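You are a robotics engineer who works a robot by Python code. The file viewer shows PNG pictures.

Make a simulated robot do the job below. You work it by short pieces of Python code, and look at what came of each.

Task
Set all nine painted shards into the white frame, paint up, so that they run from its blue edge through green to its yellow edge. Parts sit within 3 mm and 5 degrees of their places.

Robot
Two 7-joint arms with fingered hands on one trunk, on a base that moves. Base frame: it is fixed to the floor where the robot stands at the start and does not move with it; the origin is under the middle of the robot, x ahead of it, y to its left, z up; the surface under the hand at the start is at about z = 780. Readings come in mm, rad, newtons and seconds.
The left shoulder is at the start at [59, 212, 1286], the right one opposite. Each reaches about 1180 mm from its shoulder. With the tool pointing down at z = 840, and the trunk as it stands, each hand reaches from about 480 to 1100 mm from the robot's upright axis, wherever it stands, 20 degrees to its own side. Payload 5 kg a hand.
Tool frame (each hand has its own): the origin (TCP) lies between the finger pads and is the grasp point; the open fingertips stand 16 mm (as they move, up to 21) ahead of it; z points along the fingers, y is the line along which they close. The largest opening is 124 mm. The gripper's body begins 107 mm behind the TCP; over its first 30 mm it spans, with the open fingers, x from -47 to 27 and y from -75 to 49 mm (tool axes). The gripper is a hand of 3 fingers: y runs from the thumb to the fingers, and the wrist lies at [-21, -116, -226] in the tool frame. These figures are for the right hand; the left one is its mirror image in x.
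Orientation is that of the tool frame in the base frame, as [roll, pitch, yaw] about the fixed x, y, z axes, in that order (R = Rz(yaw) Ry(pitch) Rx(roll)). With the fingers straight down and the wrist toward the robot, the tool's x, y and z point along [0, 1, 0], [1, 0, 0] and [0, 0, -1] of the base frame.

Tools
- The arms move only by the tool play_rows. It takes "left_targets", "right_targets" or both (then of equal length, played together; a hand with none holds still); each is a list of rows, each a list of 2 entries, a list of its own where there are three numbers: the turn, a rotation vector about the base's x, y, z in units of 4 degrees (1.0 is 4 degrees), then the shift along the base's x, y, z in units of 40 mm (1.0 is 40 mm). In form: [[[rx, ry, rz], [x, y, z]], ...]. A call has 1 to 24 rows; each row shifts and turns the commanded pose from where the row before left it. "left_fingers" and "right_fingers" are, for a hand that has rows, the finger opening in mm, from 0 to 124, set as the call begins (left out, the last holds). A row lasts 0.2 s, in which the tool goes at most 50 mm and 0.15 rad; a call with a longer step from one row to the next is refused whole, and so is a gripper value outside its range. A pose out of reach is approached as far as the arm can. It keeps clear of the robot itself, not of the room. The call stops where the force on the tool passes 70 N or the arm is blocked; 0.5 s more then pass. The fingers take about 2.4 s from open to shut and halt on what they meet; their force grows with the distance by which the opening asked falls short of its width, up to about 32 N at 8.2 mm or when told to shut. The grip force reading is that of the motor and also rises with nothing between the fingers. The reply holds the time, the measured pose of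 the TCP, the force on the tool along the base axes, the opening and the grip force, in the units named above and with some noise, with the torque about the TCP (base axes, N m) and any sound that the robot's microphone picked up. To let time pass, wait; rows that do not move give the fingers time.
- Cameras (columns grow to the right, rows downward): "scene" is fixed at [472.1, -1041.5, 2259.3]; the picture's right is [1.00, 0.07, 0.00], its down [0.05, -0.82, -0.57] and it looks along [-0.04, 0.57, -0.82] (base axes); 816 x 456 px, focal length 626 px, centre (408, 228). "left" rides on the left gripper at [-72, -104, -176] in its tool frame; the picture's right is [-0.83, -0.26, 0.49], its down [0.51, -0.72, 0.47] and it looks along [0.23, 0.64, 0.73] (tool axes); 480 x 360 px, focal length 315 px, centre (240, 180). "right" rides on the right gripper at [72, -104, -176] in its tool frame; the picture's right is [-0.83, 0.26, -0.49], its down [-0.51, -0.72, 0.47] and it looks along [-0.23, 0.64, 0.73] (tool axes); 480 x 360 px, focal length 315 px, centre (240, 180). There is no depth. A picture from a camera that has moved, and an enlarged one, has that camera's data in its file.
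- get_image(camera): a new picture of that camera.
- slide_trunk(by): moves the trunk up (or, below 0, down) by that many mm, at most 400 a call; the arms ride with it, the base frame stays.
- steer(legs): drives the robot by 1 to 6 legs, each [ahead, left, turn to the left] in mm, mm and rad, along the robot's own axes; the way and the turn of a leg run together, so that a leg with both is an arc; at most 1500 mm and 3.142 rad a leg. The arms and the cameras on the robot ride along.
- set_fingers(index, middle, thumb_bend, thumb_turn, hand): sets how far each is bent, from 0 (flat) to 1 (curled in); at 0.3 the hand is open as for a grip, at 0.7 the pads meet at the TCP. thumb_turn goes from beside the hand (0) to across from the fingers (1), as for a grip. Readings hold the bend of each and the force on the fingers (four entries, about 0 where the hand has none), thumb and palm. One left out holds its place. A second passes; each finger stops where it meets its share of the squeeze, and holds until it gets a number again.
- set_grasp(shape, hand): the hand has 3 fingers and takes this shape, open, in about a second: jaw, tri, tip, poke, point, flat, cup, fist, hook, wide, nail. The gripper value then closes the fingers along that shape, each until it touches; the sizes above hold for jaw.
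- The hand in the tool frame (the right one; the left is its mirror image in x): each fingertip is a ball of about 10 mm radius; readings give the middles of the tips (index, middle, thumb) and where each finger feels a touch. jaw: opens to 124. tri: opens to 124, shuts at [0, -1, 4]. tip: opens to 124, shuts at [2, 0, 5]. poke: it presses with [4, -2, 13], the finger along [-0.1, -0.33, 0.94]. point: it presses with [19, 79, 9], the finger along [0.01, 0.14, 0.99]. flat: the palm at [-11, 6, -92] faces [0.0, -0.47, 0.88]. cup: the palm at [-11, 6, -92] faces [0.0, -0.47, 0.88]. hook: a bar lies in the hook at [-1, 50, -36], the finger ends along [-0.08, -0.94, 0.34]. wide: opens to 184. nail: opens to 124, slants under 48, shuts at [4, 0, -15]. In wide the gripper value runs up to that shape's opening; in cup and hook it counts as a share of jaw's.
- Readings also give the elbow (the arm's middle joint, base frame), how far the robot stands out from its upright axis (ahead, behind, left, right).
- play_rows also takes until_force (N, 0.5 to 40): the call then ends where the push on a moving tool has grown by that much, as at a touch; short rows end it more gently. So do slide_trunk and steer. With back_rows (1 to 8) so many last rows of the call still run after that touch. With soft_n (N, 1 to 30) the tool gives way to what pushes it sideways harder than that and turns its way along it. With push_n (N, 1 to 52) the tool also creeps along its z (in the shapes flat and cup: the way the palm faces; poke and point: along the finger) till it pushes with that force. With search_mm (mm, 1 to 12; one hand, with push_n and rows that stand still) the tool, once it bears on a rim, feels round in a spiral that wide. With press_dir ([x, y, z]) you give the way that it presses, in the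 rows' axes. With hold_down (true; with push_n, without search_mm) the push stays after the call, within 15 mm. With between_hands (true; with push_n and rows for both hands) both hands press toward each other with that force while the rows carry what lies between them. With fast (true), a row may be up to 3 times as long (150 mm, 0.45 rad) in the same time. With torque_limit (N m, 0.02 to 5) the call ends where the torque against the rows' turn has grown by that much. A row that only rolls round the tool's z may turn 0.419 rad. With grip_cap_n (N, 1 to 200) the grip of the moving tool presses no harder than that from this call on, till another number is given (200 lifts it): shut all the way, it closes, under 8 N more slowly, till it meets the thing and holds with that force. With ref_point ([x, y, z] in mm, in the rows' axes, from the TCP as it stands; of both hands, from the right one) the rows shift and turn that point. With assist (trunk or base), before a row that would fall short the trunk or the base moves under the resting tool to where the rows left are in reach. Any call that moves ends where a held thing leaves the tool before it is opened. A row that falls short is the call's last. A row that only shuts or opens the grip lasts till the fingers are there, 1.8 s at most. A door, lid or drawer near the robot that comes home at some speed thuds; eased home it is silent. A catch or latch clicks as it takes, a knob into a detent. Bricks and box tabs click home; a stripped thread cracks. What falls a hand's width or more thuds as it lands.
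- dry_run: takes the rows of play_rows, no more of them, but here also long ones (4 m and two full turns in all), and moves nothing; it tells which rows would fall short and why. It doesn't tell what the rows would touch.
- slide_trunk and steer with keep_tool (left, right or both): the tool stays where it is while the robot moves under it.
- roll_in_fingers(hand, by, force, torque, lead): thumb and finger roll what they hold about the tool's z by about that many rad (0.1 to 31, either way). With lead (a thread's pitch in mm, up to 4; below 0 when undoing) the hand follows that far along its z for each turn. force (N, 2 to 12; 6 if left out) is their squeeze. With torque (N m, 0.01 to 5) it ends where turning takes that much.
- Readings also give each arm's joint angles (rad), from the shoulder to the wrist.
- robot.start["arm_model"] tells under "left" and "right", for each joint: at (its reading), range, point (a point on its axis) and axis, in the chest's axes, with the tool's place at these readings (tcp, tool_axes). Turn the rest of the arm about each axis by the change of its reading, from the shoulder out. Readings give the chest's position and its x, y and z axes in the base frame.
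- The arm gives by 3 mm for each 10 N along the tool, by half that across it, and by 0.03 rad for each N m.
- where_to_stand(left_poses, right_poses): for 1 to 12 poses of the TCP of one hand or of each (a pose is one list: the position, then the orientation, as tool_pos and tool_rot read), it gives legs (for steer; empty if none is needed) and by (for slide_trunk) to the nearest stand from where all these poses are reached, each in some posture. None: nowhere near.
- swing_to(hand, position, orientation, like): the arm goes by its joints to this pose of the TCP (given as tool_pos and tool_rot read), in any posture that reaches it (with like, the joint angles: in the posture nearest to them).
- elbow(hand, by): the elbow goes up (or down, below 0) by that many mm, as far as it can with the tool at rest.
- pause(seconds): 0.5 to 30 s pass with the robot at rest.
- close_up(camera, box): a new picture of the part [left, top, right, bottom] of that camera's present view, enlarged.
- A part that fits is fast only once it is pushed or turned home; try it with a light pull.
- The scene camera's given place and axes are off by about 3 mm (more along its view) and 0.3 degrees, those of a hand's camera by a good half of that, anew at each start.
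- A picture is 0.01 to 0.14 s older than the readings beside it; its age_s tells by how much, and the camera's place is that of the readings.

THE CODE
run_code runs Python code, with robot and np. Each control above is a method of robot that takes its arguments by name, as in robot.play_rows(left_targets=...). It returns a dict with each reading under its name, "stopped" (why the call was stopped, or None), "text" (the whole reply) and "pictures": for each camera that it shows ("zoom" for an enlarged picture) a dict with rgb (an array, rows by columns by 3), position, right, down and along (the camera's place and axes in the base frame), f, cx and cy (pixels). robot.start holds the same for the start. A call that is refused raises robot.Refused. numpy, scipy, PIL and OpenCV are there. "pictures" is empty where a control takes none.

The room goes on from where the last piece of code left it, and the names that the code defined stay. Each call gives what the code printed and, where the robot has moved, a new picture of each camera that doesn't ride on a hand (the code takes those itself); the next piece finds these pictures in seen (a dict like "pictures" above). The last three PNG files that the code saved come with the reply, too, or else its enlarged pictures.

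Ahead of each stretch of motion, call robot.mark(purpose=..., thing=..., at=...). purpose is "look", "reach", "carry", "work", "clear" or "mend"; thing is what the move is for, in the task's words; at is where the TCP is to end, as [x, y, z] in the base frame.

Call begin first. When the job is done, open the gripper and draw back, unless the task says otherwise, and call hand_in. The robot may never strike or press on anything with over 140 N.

Request:
begin()

```text
The code runs in /workdir/runs/start0.
time: 0.0
left_tool_pos: [583.6, 142.5, 972.3]
left_tool_rot: [-3.141, -0.001, 1.57]
left_force: [-0.6, 0.7, -0.1]
left_torque: [0.0, 0.01, -0.03]
left_finger_gap: 123.6
left_finger_force: 0.0
left_shape: jaw
left_bend: [0.3, 0.3, 0.3, 0.97]
left_finger forces: [0.0, 0.1, 0.0, 0.0, 0.0, 0.0]
left_fingertips: [[-9.6, 70.9, 4.3], [15.9, 70.7, 5.0], [-0.8, -71.8, 2.4]]
left_joint angles: [0.663, 0.009, -0.131, 2.353, -0.045, -1.976, 0.108]
left_elbow: [220.7, 212.9, 830.8]
right_tool_pos: [519.1, -304.2, 1013.8]
right_tool_rot: [3.141, 0.001, 1.57]
right_force: [0.5, 0.3, 0.0]
right_torque: [0.02, 0.01, 0.01]
right_finger_gap: 123.4
right_finger_force: 0.1
right_shape: jaw
right_bend: [0.3, 0.3, 0.3, 0.97]
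right_finger forces: [0.0, 0.0, 0.0, 0.1, 0.1, 0.1]
right_fingertips: [[8.8, 70.8, 4.1], [-15.7, 71.6, 4.9], [0.0, -72.0, 1.6]]
right_joint angles: [0.546, 0.876, -0.009, 2.489, 0.749, -1.726, 0.67]
right_elbow: [138.1, -579.9, 988.3]
trunk travel left (down, up): [-476.0, 87.0]
robot x, y, heading: [3.0, 0.4, 0.001]
stands out: [680.0, 260.0, 279.0, 676.0]
chest position: [39.3, 0.1, 1293.8]
chest axes: [[0.9222, 0.0, -0.3868], [0.0, 1.0, 0.0], [0.3868, 0.0, 0.9222]]
at 0 s; pictures: scene
```

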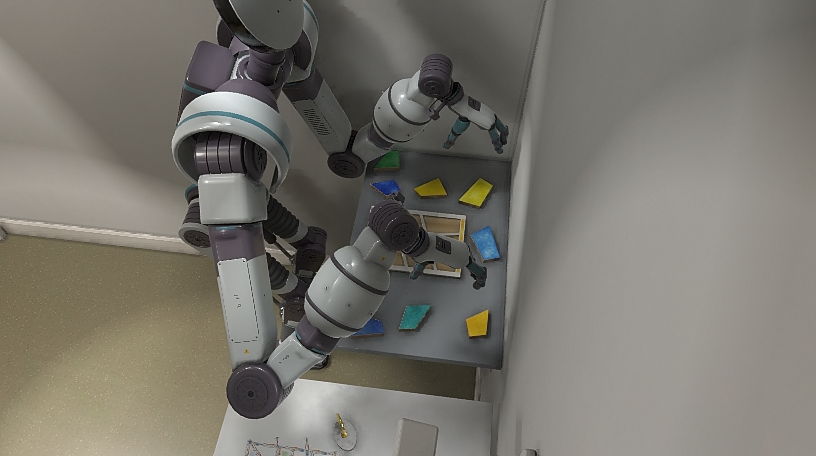

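```python
from PIL import Image
import json
print(robot.start.keys())
print(robot.start['text'] if 'text' in robot.start else '')
def save(p,name):
    Image.fromarray(np.asarray(p['rgb']).astype(np.uint8)).save(name)
def info(p): return {k:(np.round(v,4).tolist() if k!='rgb' else v.shape) for k,v in p.items()}
r=robot.close_up(camera='scene',box=[330,135,530,385])
print(r['text']); z0=r['pictures']['zoom']; print(info(z0)); save(z0,'z0.png')
L0=robot.get_image(camera='left')['pictures']['left']; save(L0,'L0.png'); print(info(L0))
R0=robot.get_image(camera='right')['pictures']['right']; save(R0,'R0.png'); print(info(R0))
print(robot.start['arm_model'])
```

```text
dict_keys(['stopped', 'text', 'time', 'left_tool_pos', 'left_tool_rot', 'left_force', 'left_torque', 'left_finger_gap', 'left_finger_force', 'left_shape', 'left_bend', 'left_finger forces', 'left_fingertips', 'left_joint angles', 'left_elbow', 'right_tool_pos', 'right_tool_rot', 'right_force', 'right_torque', 'right_finger_gap', 'right_finger_force', 'right_shape', 'right_bend', 'right_finger forces', 'right_fingertips', 'right_joint angles', 'right_elbow', 'trunk travel left (down, up)', 'robot x, y, heading', 'stands out', 'chest position', 'chest axes', 'pictures', 'arm_model'])
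time: 0.0
left_tool_pos: [583.6, 142.5, 972.3]
left_tool_rot: [-3.141, -0.001, 1.57]
left_force: [-0.6, 0.7, -0.1]
left_torque: [0.0, 0.01, -0.03]
left_finger_gap: 123.6
left_finger_force: 0.0
left_shape: jaw
left_bend: [0.3, 0.3, 0.3, 0.97]
left_finger forces: [0.0, 0.1, 0.0, 0.0, 0.0, 0.0]
left_fingertips: [[-9.6, 70.9, 4.3], [15.9, 70.7, 5.0], [-0.8, -71.8, 2.4]]
left_joint angles: [0.663, 0.009, -0.131, 2.353, -0.045, -1.976, 0.108]
left_elbow: [220.7, 212.9, 830.8]
right_tool_pos: [519.1, -304.2, 1013.8]
right_tool_rot: [3.141, 0.001, 1.57]
right_force: [0.5, 0.3, 0.0]
right_torque: [0.02, 0.01, 0.01]
right_finger_gap: 123.4
right_finger_force: 0.1
right_shape: jaw
right_bend: [0.3, 0.3, 0.3, 0.97]
right_finger forces: [0.0, 0.0, 0.0, 0.1, 0.1, 0.1]
right_fingertips: [[8.8, 70.8, 4.1], [-15.7, 71.6, 4.9], [0.0, -72.0, 1.6]]
right_joint angles: [0.546, 0.876, -0.009, 2.489, 0.749, -1.726, 0.67]
right_elbow: [138.1, -579.9, 988.3]
trunk travel left (down, up): [-476.0, 87.0]
robot x, y, heading: [3.0, 0.4, 0.001]
stands out: [680.0, 260.0, 279.0, 676.0]
chest position: [39.3, 0.1, 1293.8]
chest axes: [[0.9222, 0.0, -0.3868], [0.0, 1.0, 0.0], [0.3868, 0.0, 0.9222]]
1.82 times; it has an f, cx and cy of its own
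{'position': [472.1, -1041.5, 2259.3], 'right': [0.9979, 0.0652, 0.0], 'down': [0.0537, -0.8211, -0.5683], 'along': [-0.0371, 0.5671, -0.8228], 'f': 1142.6, 'cx': 367.9, 'cy': 169.6, 'age_s': 0.032, 'rgb': (456, 816, 3)}
{'position': [479.1, 69.4, 1150.7], 'right': [-0.2625, -0.8303, -0.4917], 'down': [-0.7222, 0.507, -0.4705], 'along': [0.6399, 0.2317, -0.7327], 'f': 314.7, 'cx': 240.0, 'cy': 180.0, 'age_s': 0.04, 'rgb': (360, 480, 3)}
{'position': [413.8, -230.5, 1190.6], 'right': [0.2612, -0.831, 0.4911], 'down': [-0.7215, -0.5061, -0.4726], 'along': [0.6413, -0.231, -0.7317], 'f': 314.7, 'cx': 240.0, 'cy': 180.0, 'age_s': 0.018, 'rgb': (360, 480, 3)}
{'left': {'at': [0.66357, 0.00803, -0.1316, 2.3534, -0.04468, -1.97571, 0.10769], 'range': [[-1.15192, 2.96706], [-0.40143, 2.56563], [-2.56563, 2.56563], [0.03491, 2.51327], [-2.86234, 2.86234], [-2.00713, 2.00713], [-3.00197, 3.00197]], 'point': [[20.0, 127.9, 0.0], [20.0, 211.7, 0.0], [108.4, 212.9, -113.1], [342.7, 210.9, -355.0], [395.2, 193.8, -220.0], [431.2, 164.2, 76.7], [478.7, 164.2, 49.0]], 'axis': [[0.0, -1.0, 0.0], [0.7878, 0.0, 0.616], [-0.616, -0.0081, 0.7877], [-0.0984, -0.9913, -0.0872], [-0.1199, 0.0987, -0.9879], [-0.0542, -0.9942, -0.0928], [-0.8639, 0.0, 0.5037]], 'slides': [False, False, False, False, False, False, False], 'tcp': [625.2, 142.8, -86.5], 'tool_axes': [[0.0, 1.0, 0.0], [0.9222, 0.0, 0.3868], [0.3868, 0.0, -0.9222]]}, 'right': {'at': [0.54664, 0.8765, -0.00803, 2.48814, 0.74805, -1.72561, 0.67003], 'range': [[-1.15192, 2.96706], [-0.40143, 2.56563], [-2.56563, 2.56563], [0.03491, 2.51327], [-2.86234, 2.86234], [-2.00713, 2.00713], [-3.00197, 3.00197]], 'point': [[20.0, -128.0, 0.0], [20.0, -211.7, 0.0], [67.7, -322.0, -78.4], [209.9, -579.2, -243.0], [277.9, -509.2, -134.8], [355.2, -325.0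, 89.5], [402.7, -325.0, 61.8]], 'axis': [[0.0, -1.0, 0.0], [-0.8543, 0.0, -0.5198], [0.3325, -0.7686, -0.5466], [-0.3926, -0.6398, 0.6607], [0.2573, 0.6133, 0.7467], [0.3128, -0.784, 0.5362], [0.8637, -0.0001, -0.504]], 'slides': [False, False, False, False, False, False, False], 'tcp': [549.2, -303.7, -73.7], 'tool_axes': [[0.0003, 1.0, 0.0003], [0.9223, -0.0004, 0.3865], [0.3865, 0.0002, -0.9223]]}}
at 0 s; pictures: z0.png, L0.png, R0.png
```

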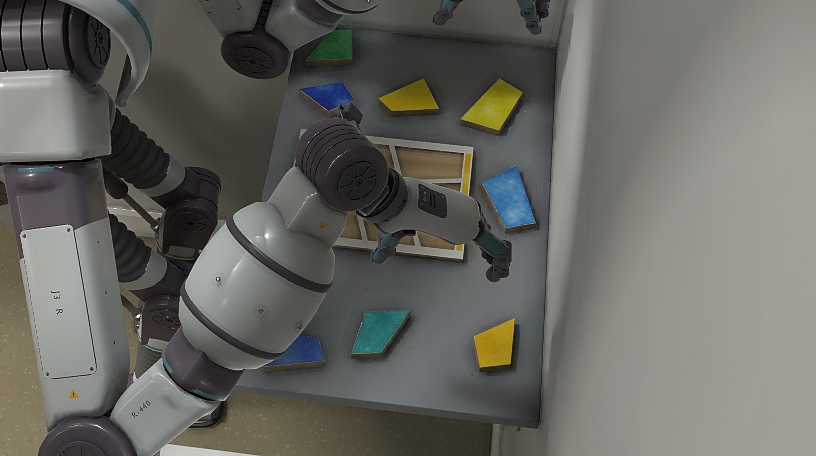

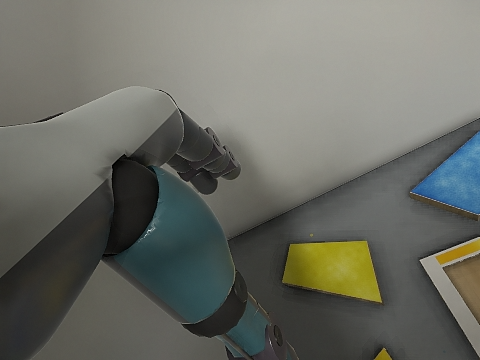

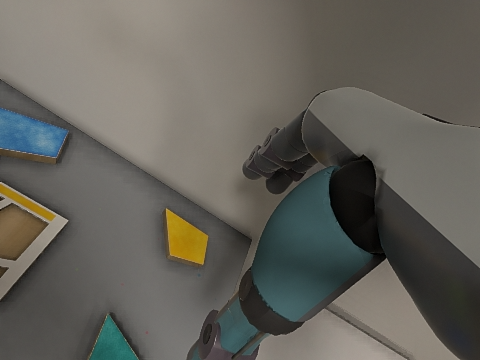

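```python
import cv2
def cam(p): return dict(P=np.array(p['position'],float),R=np.array([p['right'],p['down'],p['along']],float),f=p['f'],cx=p['cx'],cy=p['cy'])
def proj(p,X):
    c=cam(p); X=np.asarray(X,float); Y=(X-c['P'])@c['R'].T
    return np.stack([c['f']*Y[...,0]/Y[...,2]+c['cx'],c['f']*Y[...,1]/Y[...,2]+c['cy']],-1)
def ray(p,uv):
    c=cam(p); uv=np.asarray(uv,float)
    d=np.stack([(uv[...,0]-c['cx'])/c['f'],(uv[...,1]-c['cy'])/c['f'],np.ones(uv.shape[:-1])],-1)@c['R']
    return c['P'],d
def back(p,uv,z):
    P,d=ray(p,uv); t=(z-P[2])/d[...,2]
    return P+d*t[...,None]
# ortho: image right = +x, image up = +y
def ortho(p,z,x0,x1,y0,y1,s=2.0,mask=False):
    xs=x0+(np.arange(int((x1-x0)*s))+0.5)/s; ys=y1-(np.arange(int((y1-y0)*s))+0.5)/s
    X,Y=np.meshgrid(xs,ys); W=np.stack([X,Y,np.full_like(X,z)],-1)
    uv=proj(p,W).astype(np.float32)-0.5
    im=cv2.remap(np.asarray(p['rgb']).astype(np.uint8),uv[...,0],uv[...,1],cv2.INTER_CUBIC,borderMode=cv2.BORDER_CONSTANT)
    if mask:
        h,w=p['rgb'].shape[:2]
        return im,(uv[...,0]>1)&(uv[...,0]<w-2)&(uv[...,1]>1)&(uv[...,1]<h-2)
    return im
def grid(im,x0,x1,y0,y1,s,step=50):
    im=im.copy()
    for x in range(int(np.ceil(x0/step))*step,int(x1)+1,step):
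        u=int((x-x0)*s); cv2.line(im,(u,0),(u,8),(255,0,0),1); cv2.putText(im,str(x),(u+2,20),cv2.FONT_HERSHEY_SIMPLEX,0.4,(255,80,80),1)
    for y in range(int(np.ceil(y0/step))*step,int(y1)+1,step):
        v=int((y1-y)*s); cv2.line(im,(0,v),(8,v),(255,0,0),1); cv2.putText(im,str(y),(10,v+4),cv2.FONT_HERSHEY_SIMPLEX,0.4,(255,80,80),1)
    return im
def scene_tiles(x0=345,x1=520,y0=140,y1=375):
    T=[]
    for top in np.arange(y0,y1-20,66):
        for left in np.arange(x0-5,x1-40,80):
            T.append(robot.close_up(camera='scene',box=[int(left),int(top),int(left)+136,int(top)+76])['pictures']['zoom'])
    return T
def mosaic(T,z,x0,x1,y0,y1,s):
    acc=None
    for p in T:
        im,m=ortho(p,z,x0,x1,y0,y1,s,True)
        if acc is None: acc=np.zeros(im.shape,float); w=np.zeros(m.shape)
        acc[m]+=im[m]; w[m]+=1
    return (acc/np.maximum(w,1)[...,None]).astype(np.uint8)
T0=scene_tiles()
print(len(T0),info(T0[0]))
M=mosaic(T0,795,230,760,-450,350,1.5)
Image.fromarray(grid(M,230,760,-450,350,1.5)).save('M0.png')
save(T0[2],'t2.png')
```

```text
8 {'position': [472.1, -1041.5, 2259.3], 'right': [0.9979, 0.0652, 0.0], 'down': [0.0537, -0.8211, -0.5683], 'along': [-0.0371, 0.5671, -0.8228], 'f': 3758.5, 'cx': 408.0, 'cy': 528.0, 'age_s': 0.032, 'rgb': (456, 816, 3)}
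at 0 s; pictures: M0.png, t2.png
```

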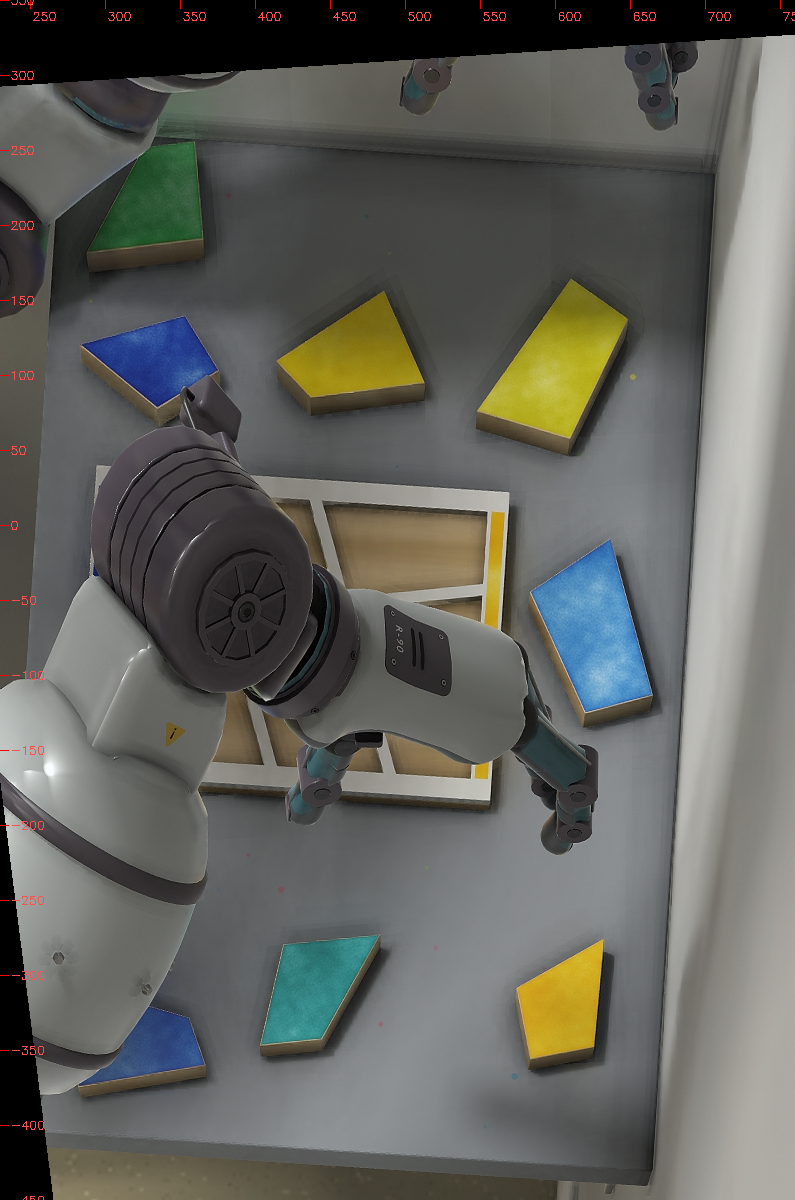

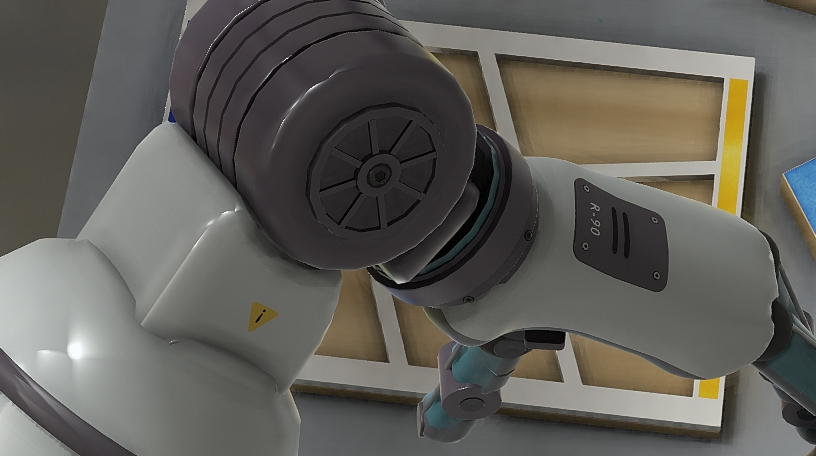

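```python
S0=robot.get_image(camera='scene')['pictures']['scene']
a=robot.close_up(camera='scene',box=[0,120,400,456])['pictures']['zoom']; save(a,'a.png'); 
b=robot.close_up(camera='scene',box=[200,280,520,456])['pictures']['zoom']; save(b,'b.png')
c=robot.close_up(camera='scene',box=[300,20,580,200])['pictures']['zoom']; save(c,'c.png')
for uv in [(10,233),(180,252)]: print('skirting floor',back(S0,uv,0))
for uv in [(300,379),(491,402),(215,456),(235,400)]: print('white table',back(S0,uv,750),back(S0,uv,900))
for uv in [(0,240),(0,456),(100,456),(200,456)]: print('floor',back(S0,uv,0))
def tri(obs):
    A=np.zeros((3,3));B=np.zeros(3)
    for p,uv in obs:
        P,d=ray(p,uv); d=d/np.linalg.norm(d); Q=np.eye(3)-np.outer(d,d); A+=Q; B+=Q@P
    X=np.linalg.solve(A,B)
    return X,[np.round(proj(p,X)-np.array(uv),1) for p,uv in obs]
print(tri([(z0,(499,78.5)),(L0,(290,243))]),tri([(z0,(522,93)),(L0,(290,243))]))
print(tri([(z0,(514.5,318.5)),(R0,(165,208))]))
print(tri([(z0,(473.5,147.5)),(L0,(419.5,259.5))]))
print(tri([(z0,(464,259)),(R0,(68.5,219.5))]))
print(tri([(z0,(410,310)),(R0,(108,313))]))
```

```text
skirting floor [-1359.49358165   376.11742959     0.        ]
skirting floor [-593.28359081  327.89425955    0.        ]
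white table [ 163.56004547 -478.6554586   750.        ] [ 194.22392487 -534.59309937  900.        ]
white table [ 641.46104556 -506.43543391  750.        ] [ 624.62929784 -559.6121946   900.        ]
white table [  -4.3208318  -677.76284459  750.        ] [  43.02769054 -713.91243268  900.        ]
white table [  12.67640038 -542.4874907   750.        ] [  58.33567286 -592.08126026  900.        ]
floor [-1387.08727676   337.63133636     0.        ]
floor [-992.61185562 -546.11897914    0.        ]
floor [-643.05445463 -523.27987447    0.        ]
floor [-293.49705365 -500.44076981    0.        ]
(array([614.70068549, 127.26364962, 854.09009031]), [array([ 6.6, -5.6]), array([11.7,  7.3])]) (array([653.22818191, 145.60844448, 790.16307689]), [array([ 3.2, -2.7]), array([4.7, 3. ])])
(array([ 637.91565929, -269.24168641,  791.16234068]), [array([ 3.8, -3.2]), array([0.4, 5. ])])
(array([574.67604849,  31.49358489, 782.86959377]), [array([ 2.6, -0.8]), array([3.6, 3.4])])
(array([ 563.53109154, -174.14924964,  787.90023972]), [array([ 3.3, -2.7]), array([0.3, 5.3])])
(array([ 488.23089145, -266.39683628,  787.31743493]), [array([ 4. , -1.2]), array([-1.4,  6. ])])
at 0 s; pictures: a.png, b.png, c.png
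```

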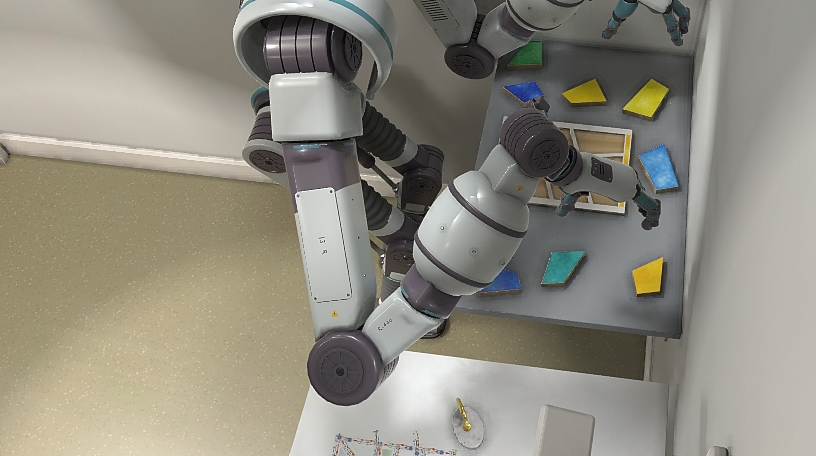

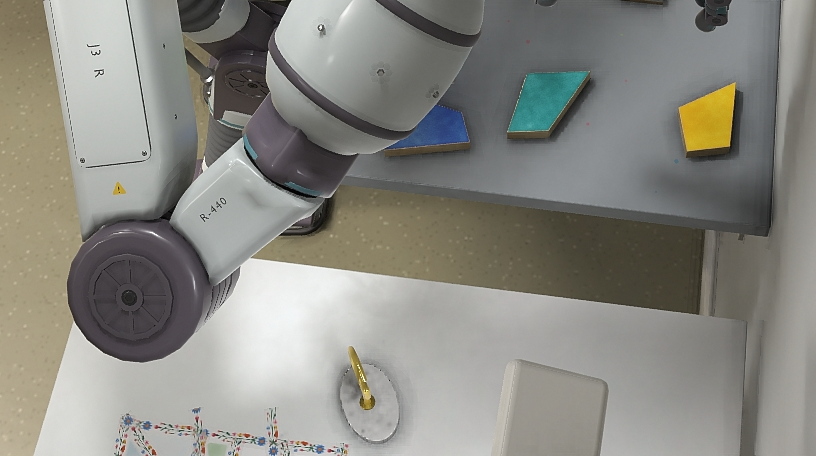

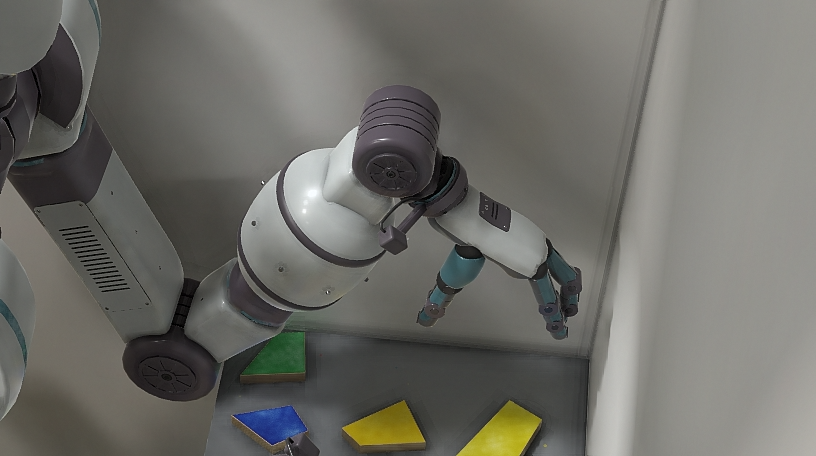

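```python
from scipy.spatial.transform import Rotation as Rot
from scipy.optimize import least_squares
AM=robot.start['arm_model']
def rodr(a,t):
    a=np.asarray(a,float); a=a/np.linalg.norm(a); K=np.array([[0,-a[2],a[1]],[a[2],0,-a[0]],[-a[1],a[0],0]])
    return np.eye(3)+np.sin(t)*K+(1-np.cos(t))*K@K
def fk(hand,q,chest_p,chest_R):
    m=AM[hand]; R=np.eye(3); t=np.zeros(3); pts=[]; axs=[]
    for i in range(7):
        p=np.array(m['point'][i]); pts.append(R@p+t); axs.append(R@np.array(m['axis'][i]))
        Ri=rodr(m['axis'][i],q[i]-m['at'][i]); t=t+R@(p-Ri@p); R=R@Ri
    tcp=R@np.array(m['tcp'])+t; TR=R@np.array(m['tool_axes']).T
    return chest_p+chest_R@tcp, chest_R@TR, chest_p+np.array(pts)@chest_R.T, np.array(axs)@chest_R.T
CP0=np.array(robot.start['chest position']); CR0=np.array(robot.start['chest axes']).T
print(fk('right',robot.start['right_joint angles'],CP0,CR0)[:3])
Rdown=np.array([[0,1,0],[1,0,0],[0,0,-1]],float).T
def Ryaw(deg): return Rot.from_euler('z',deg,degrees=True).as_matrix()@Rdown
def ik(hand,P,R,q0,cp,cR,it=60,null=None):
    rg=np.array(AM[hand]['range']); q=np.array(q0,float)
    for k in range(it):
        p,r,pts,axs=fk(hand,q,cp,cR)
        e=np.r_[(P-p)/300,Rot.from_matrix(R@r.T).as_rotvec()]
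        if np.linalg.norm(e)<1e-3: break
        J=np.vstack([np.cross(axs,p-pts).T/300,axs.T])
        free=np.ones(7,bool)
        for _ in range(3):
            Jf=J*free; dq=Jf.T@np.linalg.solve(Jf@Jf.T+1e-3*np.eye(6),e)
            bad=((q+dq*0.01<rg[:,0]+0.02)&(dq<0))|((q+dq*0.01>rg[:,1]-0.02)&(dq>0))
            if not (bad&free).any(): break
            free&=~bad
        n=np.abs(dq).max(); 
        if n>0.3: dq*=0.3/n
        q=np.clip(q+dq,rg[:,0]+0.02,rg[:,1]-0.02)
    p,r,pts,axs=fk(hand,q,cp,cR)
    return q,np.linalg.norm(P-p)+300*Rot.from_matrix(R@r.T).magnitude(),pts
for stand in [(-250,-100),(-320,-100)]:
  cp=CP0+np.array([stand[0],stand[1],0])
  for hand in ['right','left']:
    for P in ([(320,-150),(530,-150),(320,0),(530,0),(320,-340),(600,-320),(620,-70)] if hand=='right' else [(320,-150),(530,-150),(320,0),(530,0),(330,210),(600,110)]):
        P=np.array([*P,800.]); q0,e,pts0=ik(hand,P,Ryaw(0),robot.start[hand+'_joint angles'],cp,CR0)
        out=[]
        for sg in (-1,1):
            q=q0; last=None
            for a in range(0,181,10):
                q,e,pts=ik(hand,P,Ryaw(sg*a),q,cp,CR0)
                if e>2: break
                last=(sg*a,pts[3].round())
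            out.append(last)
        print(stand,hand,P[:2],pts0[3].round(),out)
print(back(S0,(325,365),0))
```

```text
(array([ 516.54593685, -302.80893091, 1012.8168457 ]), array([[-1.38736640e-03,  1.00004036e+00, -2.03979575e-03],
       [ 9.99998838e-01,  1.38152156e-03,  7.97091873e-04],
       [ 7.60680591e-04, -2.03861335e-03, -1.00004093e+00]]), array([[  57.744     , -127.9       , 1286.064     ],
       [  57.744     , -211.6       , 1286.064     ],
       [  71.35791271, -321.8541009 , 1195.24990289],
       [ 138.71780733, -578.9244836 ,  988.25598698],
       [ 243.2464225 , -508.80698186, 1061.67014743],
       [ 401.19201425, -324.44991882, 1238.54540042],
       [ 434.20633709, -324.3647307 , 1194.57052067]]))
(-250, -100) right [ 320. -150.] [ -50. -498.  867.] [(-80, array([-114., -139.,  845.])), (180, array([ 177., -488., 1035.]))]
(-250, -100) right [ 530. -150.] [  81. -442.  914.] [(-100, array([ 103., -132.,  953.])), (180, array([ 253., -316., 1107.]))]
(-250, -100) right [320.   0.] [  15. -386.  860.] [(-60, array([ -93., -138.,  850.])), (180, array([ 222., -366., 1050.]))]
(-250, -100) right [530.   0.] [ 122. -339.  925.] [(-80, array([ 123., -133.,  971.])), (150, array([ 248., -223., 1118.]))]
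(-250, -100) right [ 320. -340.] [-148. -603.  907.] [(-110, array([ -62., -138.,  858.])), (180, array([ 103., -610., 1055.]))]
(-250, -100) right [ 600. -320.] [  81. -506.  943.] [(-150, array([ 260., -265., 1133.])), (130, array([ 266., -355., 1151.]))]
(-250, -100) right [620. -70.] [ 154. -354.  957.] [(-90, array([ 207., -157., 1070.])), (110, array([ 258., -263., 1129.]))]
(-250, -100) left [ 320. -150.] [-149.   35.  814.] [(-180, array([182., 191., 997.])), (70, array([-112.,  -82.,  855.]))]
(-250, -100) left [ 530. -150.] [ 26.  19. 869.] [(-180, array([ 244.,  -20., 1136.])), (80, array([ 93., -76., 949.]))]
(-250, -100) left [320.   0.] [-172.  107.  807.] [(-180, array([ 150.,  317., 1020.])), (90, array([-107.,  -73.,  852.]))]
(-250, -100) left [530.   0.] [ 12.  92. 853.] [(-180, array([ 250.,  160., 1106.])), (100, array([ 96., -65., 946.]))]
(-250, -100) left [330. 210.] [-174.  199.  815.] [(-180, array([  86.,  442., 1076.])), (120, array([-17., -54., 872.]))]
(-250, -100) left [600. 110.] [ 65. 141. 882.] [(-130, array([ 266.,  150., 1151.])), (150, array([ 263.,   65., 1141.]))]
(-320, -100) right [ 320. -150.] [ -75. -483.  879.] [(-80, array([-116., -152.,  858.])), (180, array([ 132., -450., 1049.]))]
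(-320, -100) right [ 530. -150.] [  54. -415.  940.] [(-120, array([ 150., -169., 1086.])), (120, array([ 180., -335., 1102.]))]
(-320, -100) right [320.   0.] [ -18. -375.  878.] [(-60, array([ -90., -154.,  867.])), (180, array([ 163., -326., 1065.]))]
(-320, -100) right [530.   0.] [  87. -313.  958.] [(-90, array([ 139., -112., 1115.])), (110, array([ 180., -246., 1111.]))]
(-320, -100) right [ 320. -340.] [-158. -588.  908.] [(-110, array([ -71., -153.,  876.])), (180, array([  78., -575., 1074.]))]
(-320, -100) right [ 600. -320.] [  64. -471.  973.] [(-100, array([ 166., -283., 1071.])), (80, array([ 163., -424., 1095.]))]
(-320, -100) right [620. -70.] [ 123. -316. 1001.] [(-60, array([ 152., -180., 1083.])), (70, array([ 176., -296., 1092.]))]
(-320, -100) left [ 320. -150.] [-158.   29.  825.] [(-180, array([ 140.,  159., 1029.])), (70, array([-118.,  -80.,  871.]))]
(-320, -100) left [ 530. -150.] [ 12.  14. 905.] [(-120, array([ 187.,   26., 1142.])), (100, array([ 136.,  -75., 1094.]))]
(-320, -100) left [320.   0.] [-177.  101.  814.] [(-180, array([ 115.,  284., 1045.])), (90, array([-113.,  -71.,  868.]))]
(-320, -100) left [530.   0.] [ -1.  88. 885.] [(-130, array([ 190.,  106., 1127.])), (130, array([ 158.,  -23., 1098.]))]
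(-320, -100) left [330. 210.] [-178.  197.  822.] [(-180, array([  65.,  405., 1092.])), (120, array([-32., -30., 890.]))]
(-320, -100) left [600. 110.] [ 53. 136. 925.] [(-80, array([ 162.,  189., 1076.])), (100, array([ 160.,   33., 1073.]))]
[  96.19079489 -137.68276684    0.        ]
at 0 s; pictures: none, as the robot has not moved
```

```python
def show(r,keys=None):
    print('stopped:',r['stopped'])
    for k in r:
        if k in('text','pictures','stopped','arm_model'): continue
        if keys is None or any(s in k for s in keys): print(' ',k,r[k])
robot.mark(purpose='reach',thing='the painted shards',at=[259,-424,1014])
r=robot.steer(legs=[[-260,-120,0]])
print(r['text']); last=r
T1=scene_tiles(y0=130)
M=mosaic(T1,795,230,760,-450,350,1.5)
Image.fromarray(grid(M,230,760,-450,350,1.5)).save('M1.png')
L1=robot.get_image(camera='left')['pictures']['left']; save(L1,'L1.png')
R1=robot.get_image(camera='right')['pictures']['right']; save(R1,'R1.png')
```

```text
time: 2.4
left_tool_pos: [332.8, 20.7, 973.6]
left_tool_rot: [3.14, -0.001, 1.569]
left_force: [-0.6, -0.2, -0.4]
left_torque: [0.02, 0.01, -0.02]
left_finger_gap: 123.6
left_finger_force: 0.1
left_shape: jaw
left_bend: [0.3, 0.3, 0.3, 0.97]
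left_finger forces: [0.0, 0.0, 0.0, 0.1, 0.0, 0.1]
left_fingertips: [[-9.6, 70.9, 4.3], [15.9, 70.7, 5.0], [-0.8, -71.8, 2.4]]
left_joint angles: [0.663, 0.009, -0.131, 2.353, -0.045, -1.976, 0.108]
left_elbow: [-29.3, 89.4, 834.6]
right_tool_pos: [266.7, -425.9, 1013.6]
right_tool_rot: [3.141, 0.001, 1.568]
right_force: [-0.4, -0.5, -0.1]
right_torque: [0.04, -0.01, -0.03]
right_finger_gap: 123.6
right_finger_force: 0.2
right_shape: jaw
right_bend: [0.3, 0.3, 0.3, 0.97]
right_finger forces: [0.0, 0.0, 0.0, 0.1, 0.0, 0.0]
right_fingertips: [[8.8, 70.8, 4.1], [-15.7, 71.6, 4.9], [0.0, -72.0, 1.6]]
right_joint angles: [0.546, 0.876, -0.007, 2.489, 0.749, -1.726, 0.67]
right_elbow: [-113.8, -699.7, 988.5]
trunk travel left (down, up): [-477.0, 87.0]
robot x, y, heading: [-251.4, -116.9, -0.002]
stands out: [679.0, 260.0, 279.0, 676.0]
chest position: [-211.7, -120.2, 1294.1]
chest axes: [[0.9225, -0.0018, -0.386], [0.0021, 1.0, 0.0004], [0.386, -0.0012, 0.9225]]
at 2 s; pictures: scene, M1.png, L1.png, R1.png
```

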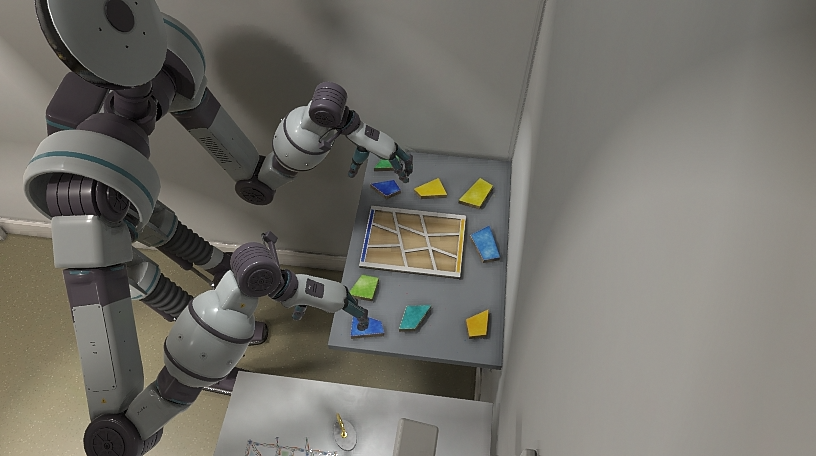

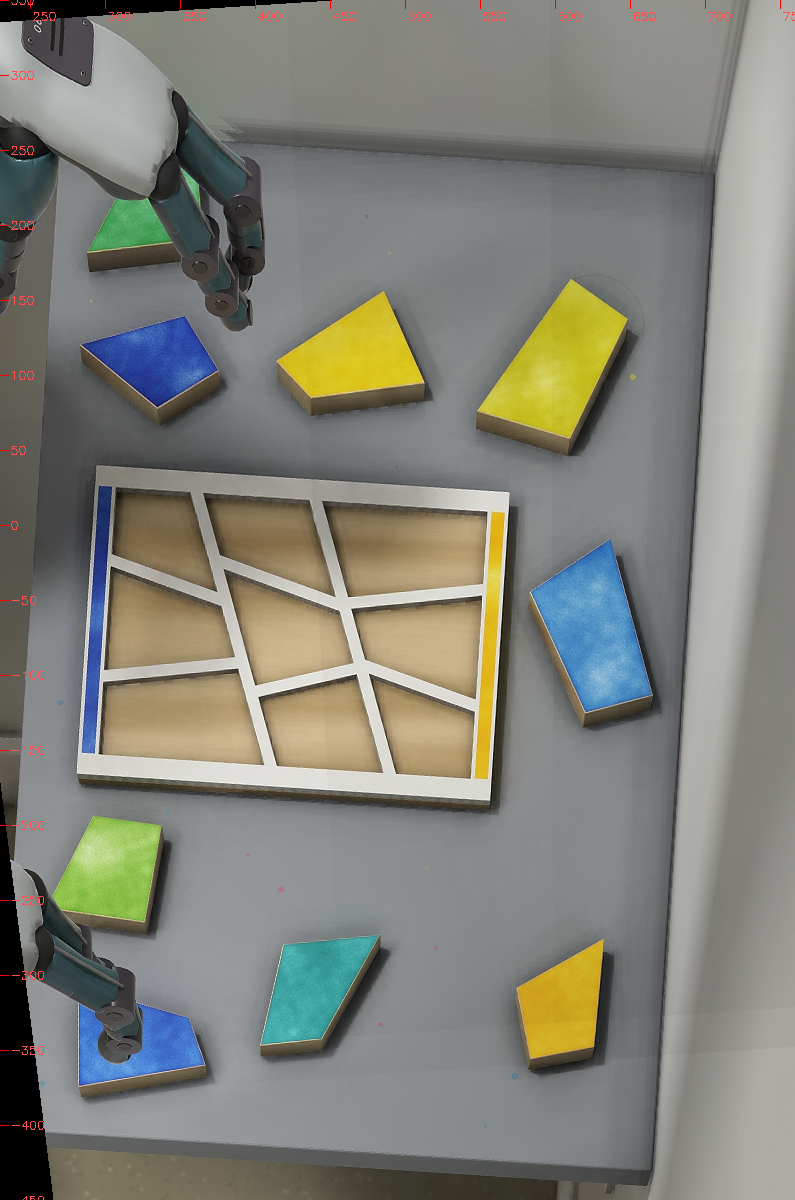

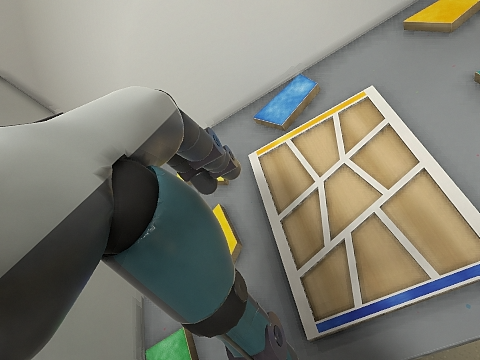

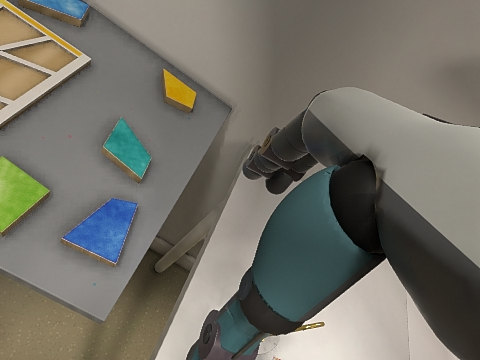

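```python
def o2w(uv): 
    uv=np.array(uv,float); return np.stack([230+uv[:,0]/1.5,350-uv[:,1]/1.5],1)
def ccw(P):
    P=np.array(P,float); a=np.sum(P[:,0]*np.roll(P[:,1],-1)-P[:,1]*np.roll(P[:,0],-1))
    return P if a>0 else P[::-1].copy()
SH0={'green':[(88,251),(203,238),(195,141),(143,146)],'navy':[(81,345),(157,408),(219,370),(185,316)],
'yellow':[(276,361),(311,398),(424,383),(385,291)],'lemon':[(476,411),(569,439),(627,319),(571,279)],
'sky':[(530,592),(584,713),(652,695),(610,539)],'lime':[(93,816),(162,825),(147,921),(48,909)],
'blue':[(79,1085),(206,1065),(190,1017),(78,990)],'teal':[(260,1045),(322,1039),(380,935),(283,944)],
'amber':[(529,1060),(594,1047),(603,939),(516,989)]}
CE0={'c00':[(116,488),(190,492),(215,590),(112,554)],'c10':[(204,493),(309,500),(338,597),(219,553)],'c20':[(323,501),(487,512),(482,583),(351,597)],
'c01':[(111,567),(219,605),(234,656),(104,669)],'c11':[(223,567),(340,610),(356,659),(257,685)],'c21':[(354,610),(481,597),(474,700),(368,659)],
'c02':[(103,682),(237,669),(263,765),(99,754)],'c12':[(260,698),(357,674),(383,772),(277,765)],'c22':[(371,674),(474,713),(471,778),(397,773)]}
SH0={k:ccw(o2w(v)) for k,v in SH0.items()}; CE0={k:ccw(o2w(v)) for k,v in CE0.items()}
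FR0=ccw(o2w([(97,466),(509,492),(490,801),(78,773)]))
def sides(P): return np.linalg.norm(np.roll(P,-1,0)-P,axis=1)
def rigid(A,B):
    a=A.mean(0);b=B.mean(0); H=(A-a).T@(B-b); th=np.arctan2(H[0,1]-H[1,0],H[0,0]+H[1,1]); R=np.array([[np.cos(th),-np.sin(th)],[np.sin(th),np.cos(th)]])
    return th,R,b-R@a,np.sqrt((((A-a)@R.T+b-B)**2).sum(1).mean())
for k,S in SH0.items():
    res=[]
    for c,C in CE0.items():
        for s in range(4):
            th,R,t,e=rigid(S,np.roll(C,-s,0)); res.append((round(e,1),c,s,round(np.degrees(th))))
    res.sort(); print(k,S.mean(0).round(),sides(S).round(1),res[:3])
for c,C in CE0.items(): print(c,C.mean(0).round(),sides(C).round(1))
def zoom_at(camera,base,X,mag=6,n=1):
    h,w=base['rgb'].shape[:2]; u,v=proj(base,X); bw=w/mag; bh=h/mag
    l=int(np.clip(u-bw/2,0,w-bw)); t=int(np.clip(v-bh/2,0,h-bh))
    ps=[robot.close_up(camera=camera,box=[l,t,l+int(bw),t+int(bh)])['pictures']['zoom'] for i in range(n)]
    p=dict(ps[0]); p['rgb']=np.mean([q['rgb'] for q in ps],0); return p
zf=zoom_at('scene',S0,[425,-75,790],6,3); save(zf,'zf.png')
zl=zoom_at('left',L1,[340,-20,790],3); save(zl,'zl.png')
zr=zoom_at('right',R1,[330,-330,790],3); save(zr,'zr.png')
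print(info(L1),info(zl))
```

```text
green [335. 221.] [77.2 64.9 34.8 79. ] [(np.float64(2.4), 'c11', 3, -81), (np.float64(6.4), 'c12', 1, 104), (np.float64(6.7), 'c10', 1, 94)]
navy [337. 110.] [65.8 48.5 42.5 72. ] [(np.float64(1.0), 'c00', 1, 145), (np.float64(1.1), 'c22', 3, -36), (np.float64(7.6), 'c12', 1, 157)]
yellow [463. 111.] [34.  76.  66.6 86.4] [(np.float64(0.8), 'c01', 1, 153), (np.float64(1.0), 'c21', 3, -28), (np.float64(8.4), 'c12', 3, -15)]
lemon [604. 109.] [ 64.7  88.9  45.9 108.4] [(np.float64(1.0), 'c20', 3, -58), (np.float64(1.1), 'c02', 1, 122), (np.float64(12.9), 'c02', 3, -58)]
sky [626. -73.] [ 88.3  46.9 107.7  64. ] [(np.float64(1.1), 'c20', 0, 72), (np.float64(1.2), 'c02', 2, -109), (np.float64(12.6), 'c02', 0, 71)]
lime [ 305. -228.] [66.5 64.8 46.4 68.9] [(np.float64(1.0), 'c12', 1, 112), (np.float64(6.4), 'c00', 1, 100), (np.float64(6.8), 'c22', 3, -81)]
blue [ 322. -343.] [85.7 33.7 76.8 63.3] [(np.float64(1.9), 'c01', 0, -4), (np.float64(2.2), 'c21', 2, 175), (np.float64(8.5), 'c12', 2, -173)]
teal [ 438. -310.] [41.5 79.4 64.9 69.1] [(np.float64(2.0), 'c10', 3, -81), (np.float64(6.9), 'c11', 1, 105), (np.float64(7.3), 'c12', 3, -70)]
amber [ 604. -322.] [44.2 72.2 66.9 48.1] [(np.float64(0.7), 'c00', 3, -105), (np.float64(0.8), 'c22', 1, 75), (np.float64(7.6), 'c12', 3, -92)]
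c00 [336.  -4.] [72.7 67.4 49.4 44.1]
c10 [408.  -7.] [84.6 67.5 70.2 41.2]
c20 [504. -16.] [ 87.8  47.5 109.6  66.7]
c01 [341. -66.] [87.1 35.4 76.3 68.2]
c11 [426. -70.] [68.2 34.4 83.1 81.9]
c21 [510. -78.] [75.8 68.8 85.1 34. ]
c02 [ 347. -128.] [109.6  66.3  89.8  48.1]
c12 [ 443. -135.] [70.8 67.6 66.6 46.1]
c22 [ 516. -140.] [49.4 43.4 73.4 68.2]
{'position': [227.4, -51.2, 1149.1], 'right': [-0.2623, -0.8293, -0.4934], 'down': [-0.7201, 0.5086, -0.472], 'along': [0.6424, 0.2315, -0.7305], 'f': 314.7, 'cx': 240.0, 'cy': 180.0, 'age_s': 0.047, 'rgb': (360, 480, 3)} {'position': [227.4, -51.2, 1149.1], 'right': [-0.2623, -0.8293, -0.4934], 'down': [-0.7201, 0.5086, -0.472], 'along': [0.6424, 0.2315, -0.7305], 'f': 944.1, 'cx': -96.0, 'cy': -105.0, 'age_s': 0.047, 'rgb': (360, 480, 3)}
at 2 s; pictures: zf.png, zl.png, zr.png
```

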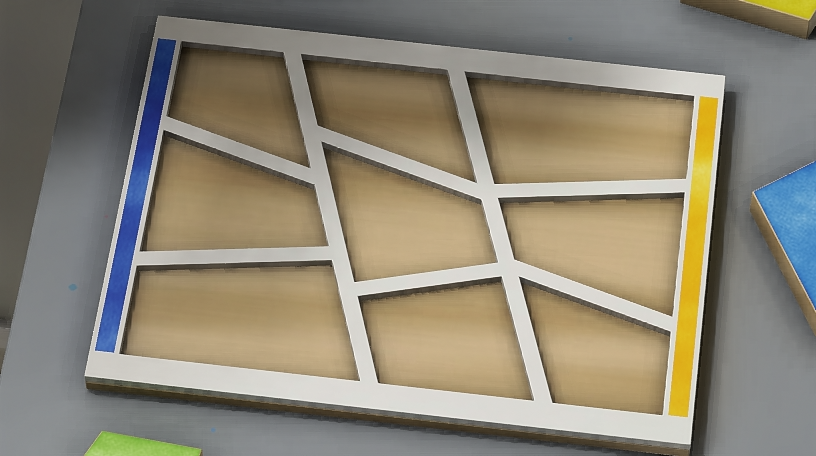

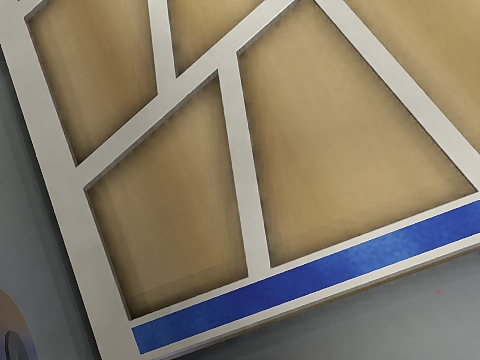

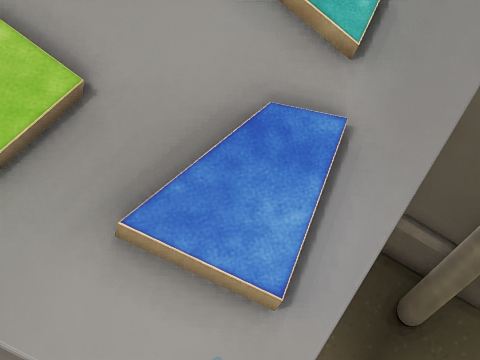

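```python
def up(p,box,k=4):
    im=np.asarray(p['rgb']).astype(np.uint8)[box[1]:box[3],box[0]:box[2]]
    return cv2.resize(im,None,fx=k,fy=k,interpolation=cv2.INTER_CUBIC)
def zoom_tiles(camera,base,boxes,n=2):
    out=[]
    for b in boxes:
        ps=[robot.close_up(camera=camera,box=b)['pictures']['zoom'] for i in range(n)]
        p=dict(ps[0]); p['rgb']=np.mean([q['rgb'] for q in ps],0).astype(np.float32); out.append(p)
    return out
def stitch(camera,base,mag=3,region=None,n=1):
    # one large picture from enlarged tiles
    h,w=base['rgb'].shape[:2]; bw=w//mag; bh=h//mag
    l0,t0,r0,b0=region or (0,0,w,h)
    ls=sorted(set(min(l,w-bw) for l in range(l0,r0,bw))); ts=sorted(set(min(t,h-bh) for t in range(t0,b0,bh)))
    big=np.zeros(((ts[-1]+bh-ts[0])*mag,(ls[-1]+bw-ls[0])*mag,3),np.uint8)
    for t in ts:
        for l in ls:
            z=zoom_tiles(camera,base,[[l,t,l+bw,t+bh]],n)[0]
            big[(t-ts[0])*mag:(t-ts[0]+bh)*mag,(l-ls[0])*mag:(l-ls[0]+bw)*mag]=z['rgb']
            if t==ts[0] and l==ls[0]: p=dict(z)
    p['rgb']=big; return p
import time; t=time.time()
SB1=stitch('scene',S0,6,(330,140,520,365)); LB1=stitch('left',L1,4); RB1=stitch('right',R1,4)
print(time.time()-t,info(SB1),info(LB1),info(RB1))
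u,v=proj(RB1,[330,-335,790]).astype(int)
Image.fromarray(up(RB1,[u-200,v-170,u+200,v+170],3)).save('a.png')
u,v=proj(SB1,[463,111,795]).astype(int)
Image.fromarray(up(SB1,[u-130,v-90,u+130,v+90],4)).save('b.png')
Image.fromarray(LB1['rgb']).save('c.png')
```

```text
22.725993633270264 {'position': [472.1, -1041.5, 2259.3], 'right': [0.9979, 0.0652, 0.0], 'down': [0.0537, -0.8211, -0.5683], 'along': [-0.0371, 0.5671, -0.8228], 'f': 3758.5, 'cx': 468.0, 'cy': 528.0, 'age_s': 0.039, 'rgb': (1368, 1632, 3)} {'position': [227.4, -51.2, 1149.1], 'right': [-0.2623, -0.8293, -0.4934], 'down': [-0.7201, 0.5086, -0.472], 'along': [0.6424, 0.2315, -0.7305], 'f': 1258.8, 'cx': 960.0, 'cy': 720.0, 'age_s': 0.047, 'rgb': (1440, 1920, 3)} {'position': [161.6, -352.7, 1190.2], 'right': [0.2577, -0.8312, 0.4926], 'down': [-0.7221, -0.5044, -0.4735], 'along': [0.642, -0.2338, -0.7302], 'f': 1258.8, 'cx': 960.0, 'cy': 720.0, 'age_s': 0.025, 'rgb': (1440, 1920, 3)}
at 2 s; pictures: a.png, b.png, c.png
```

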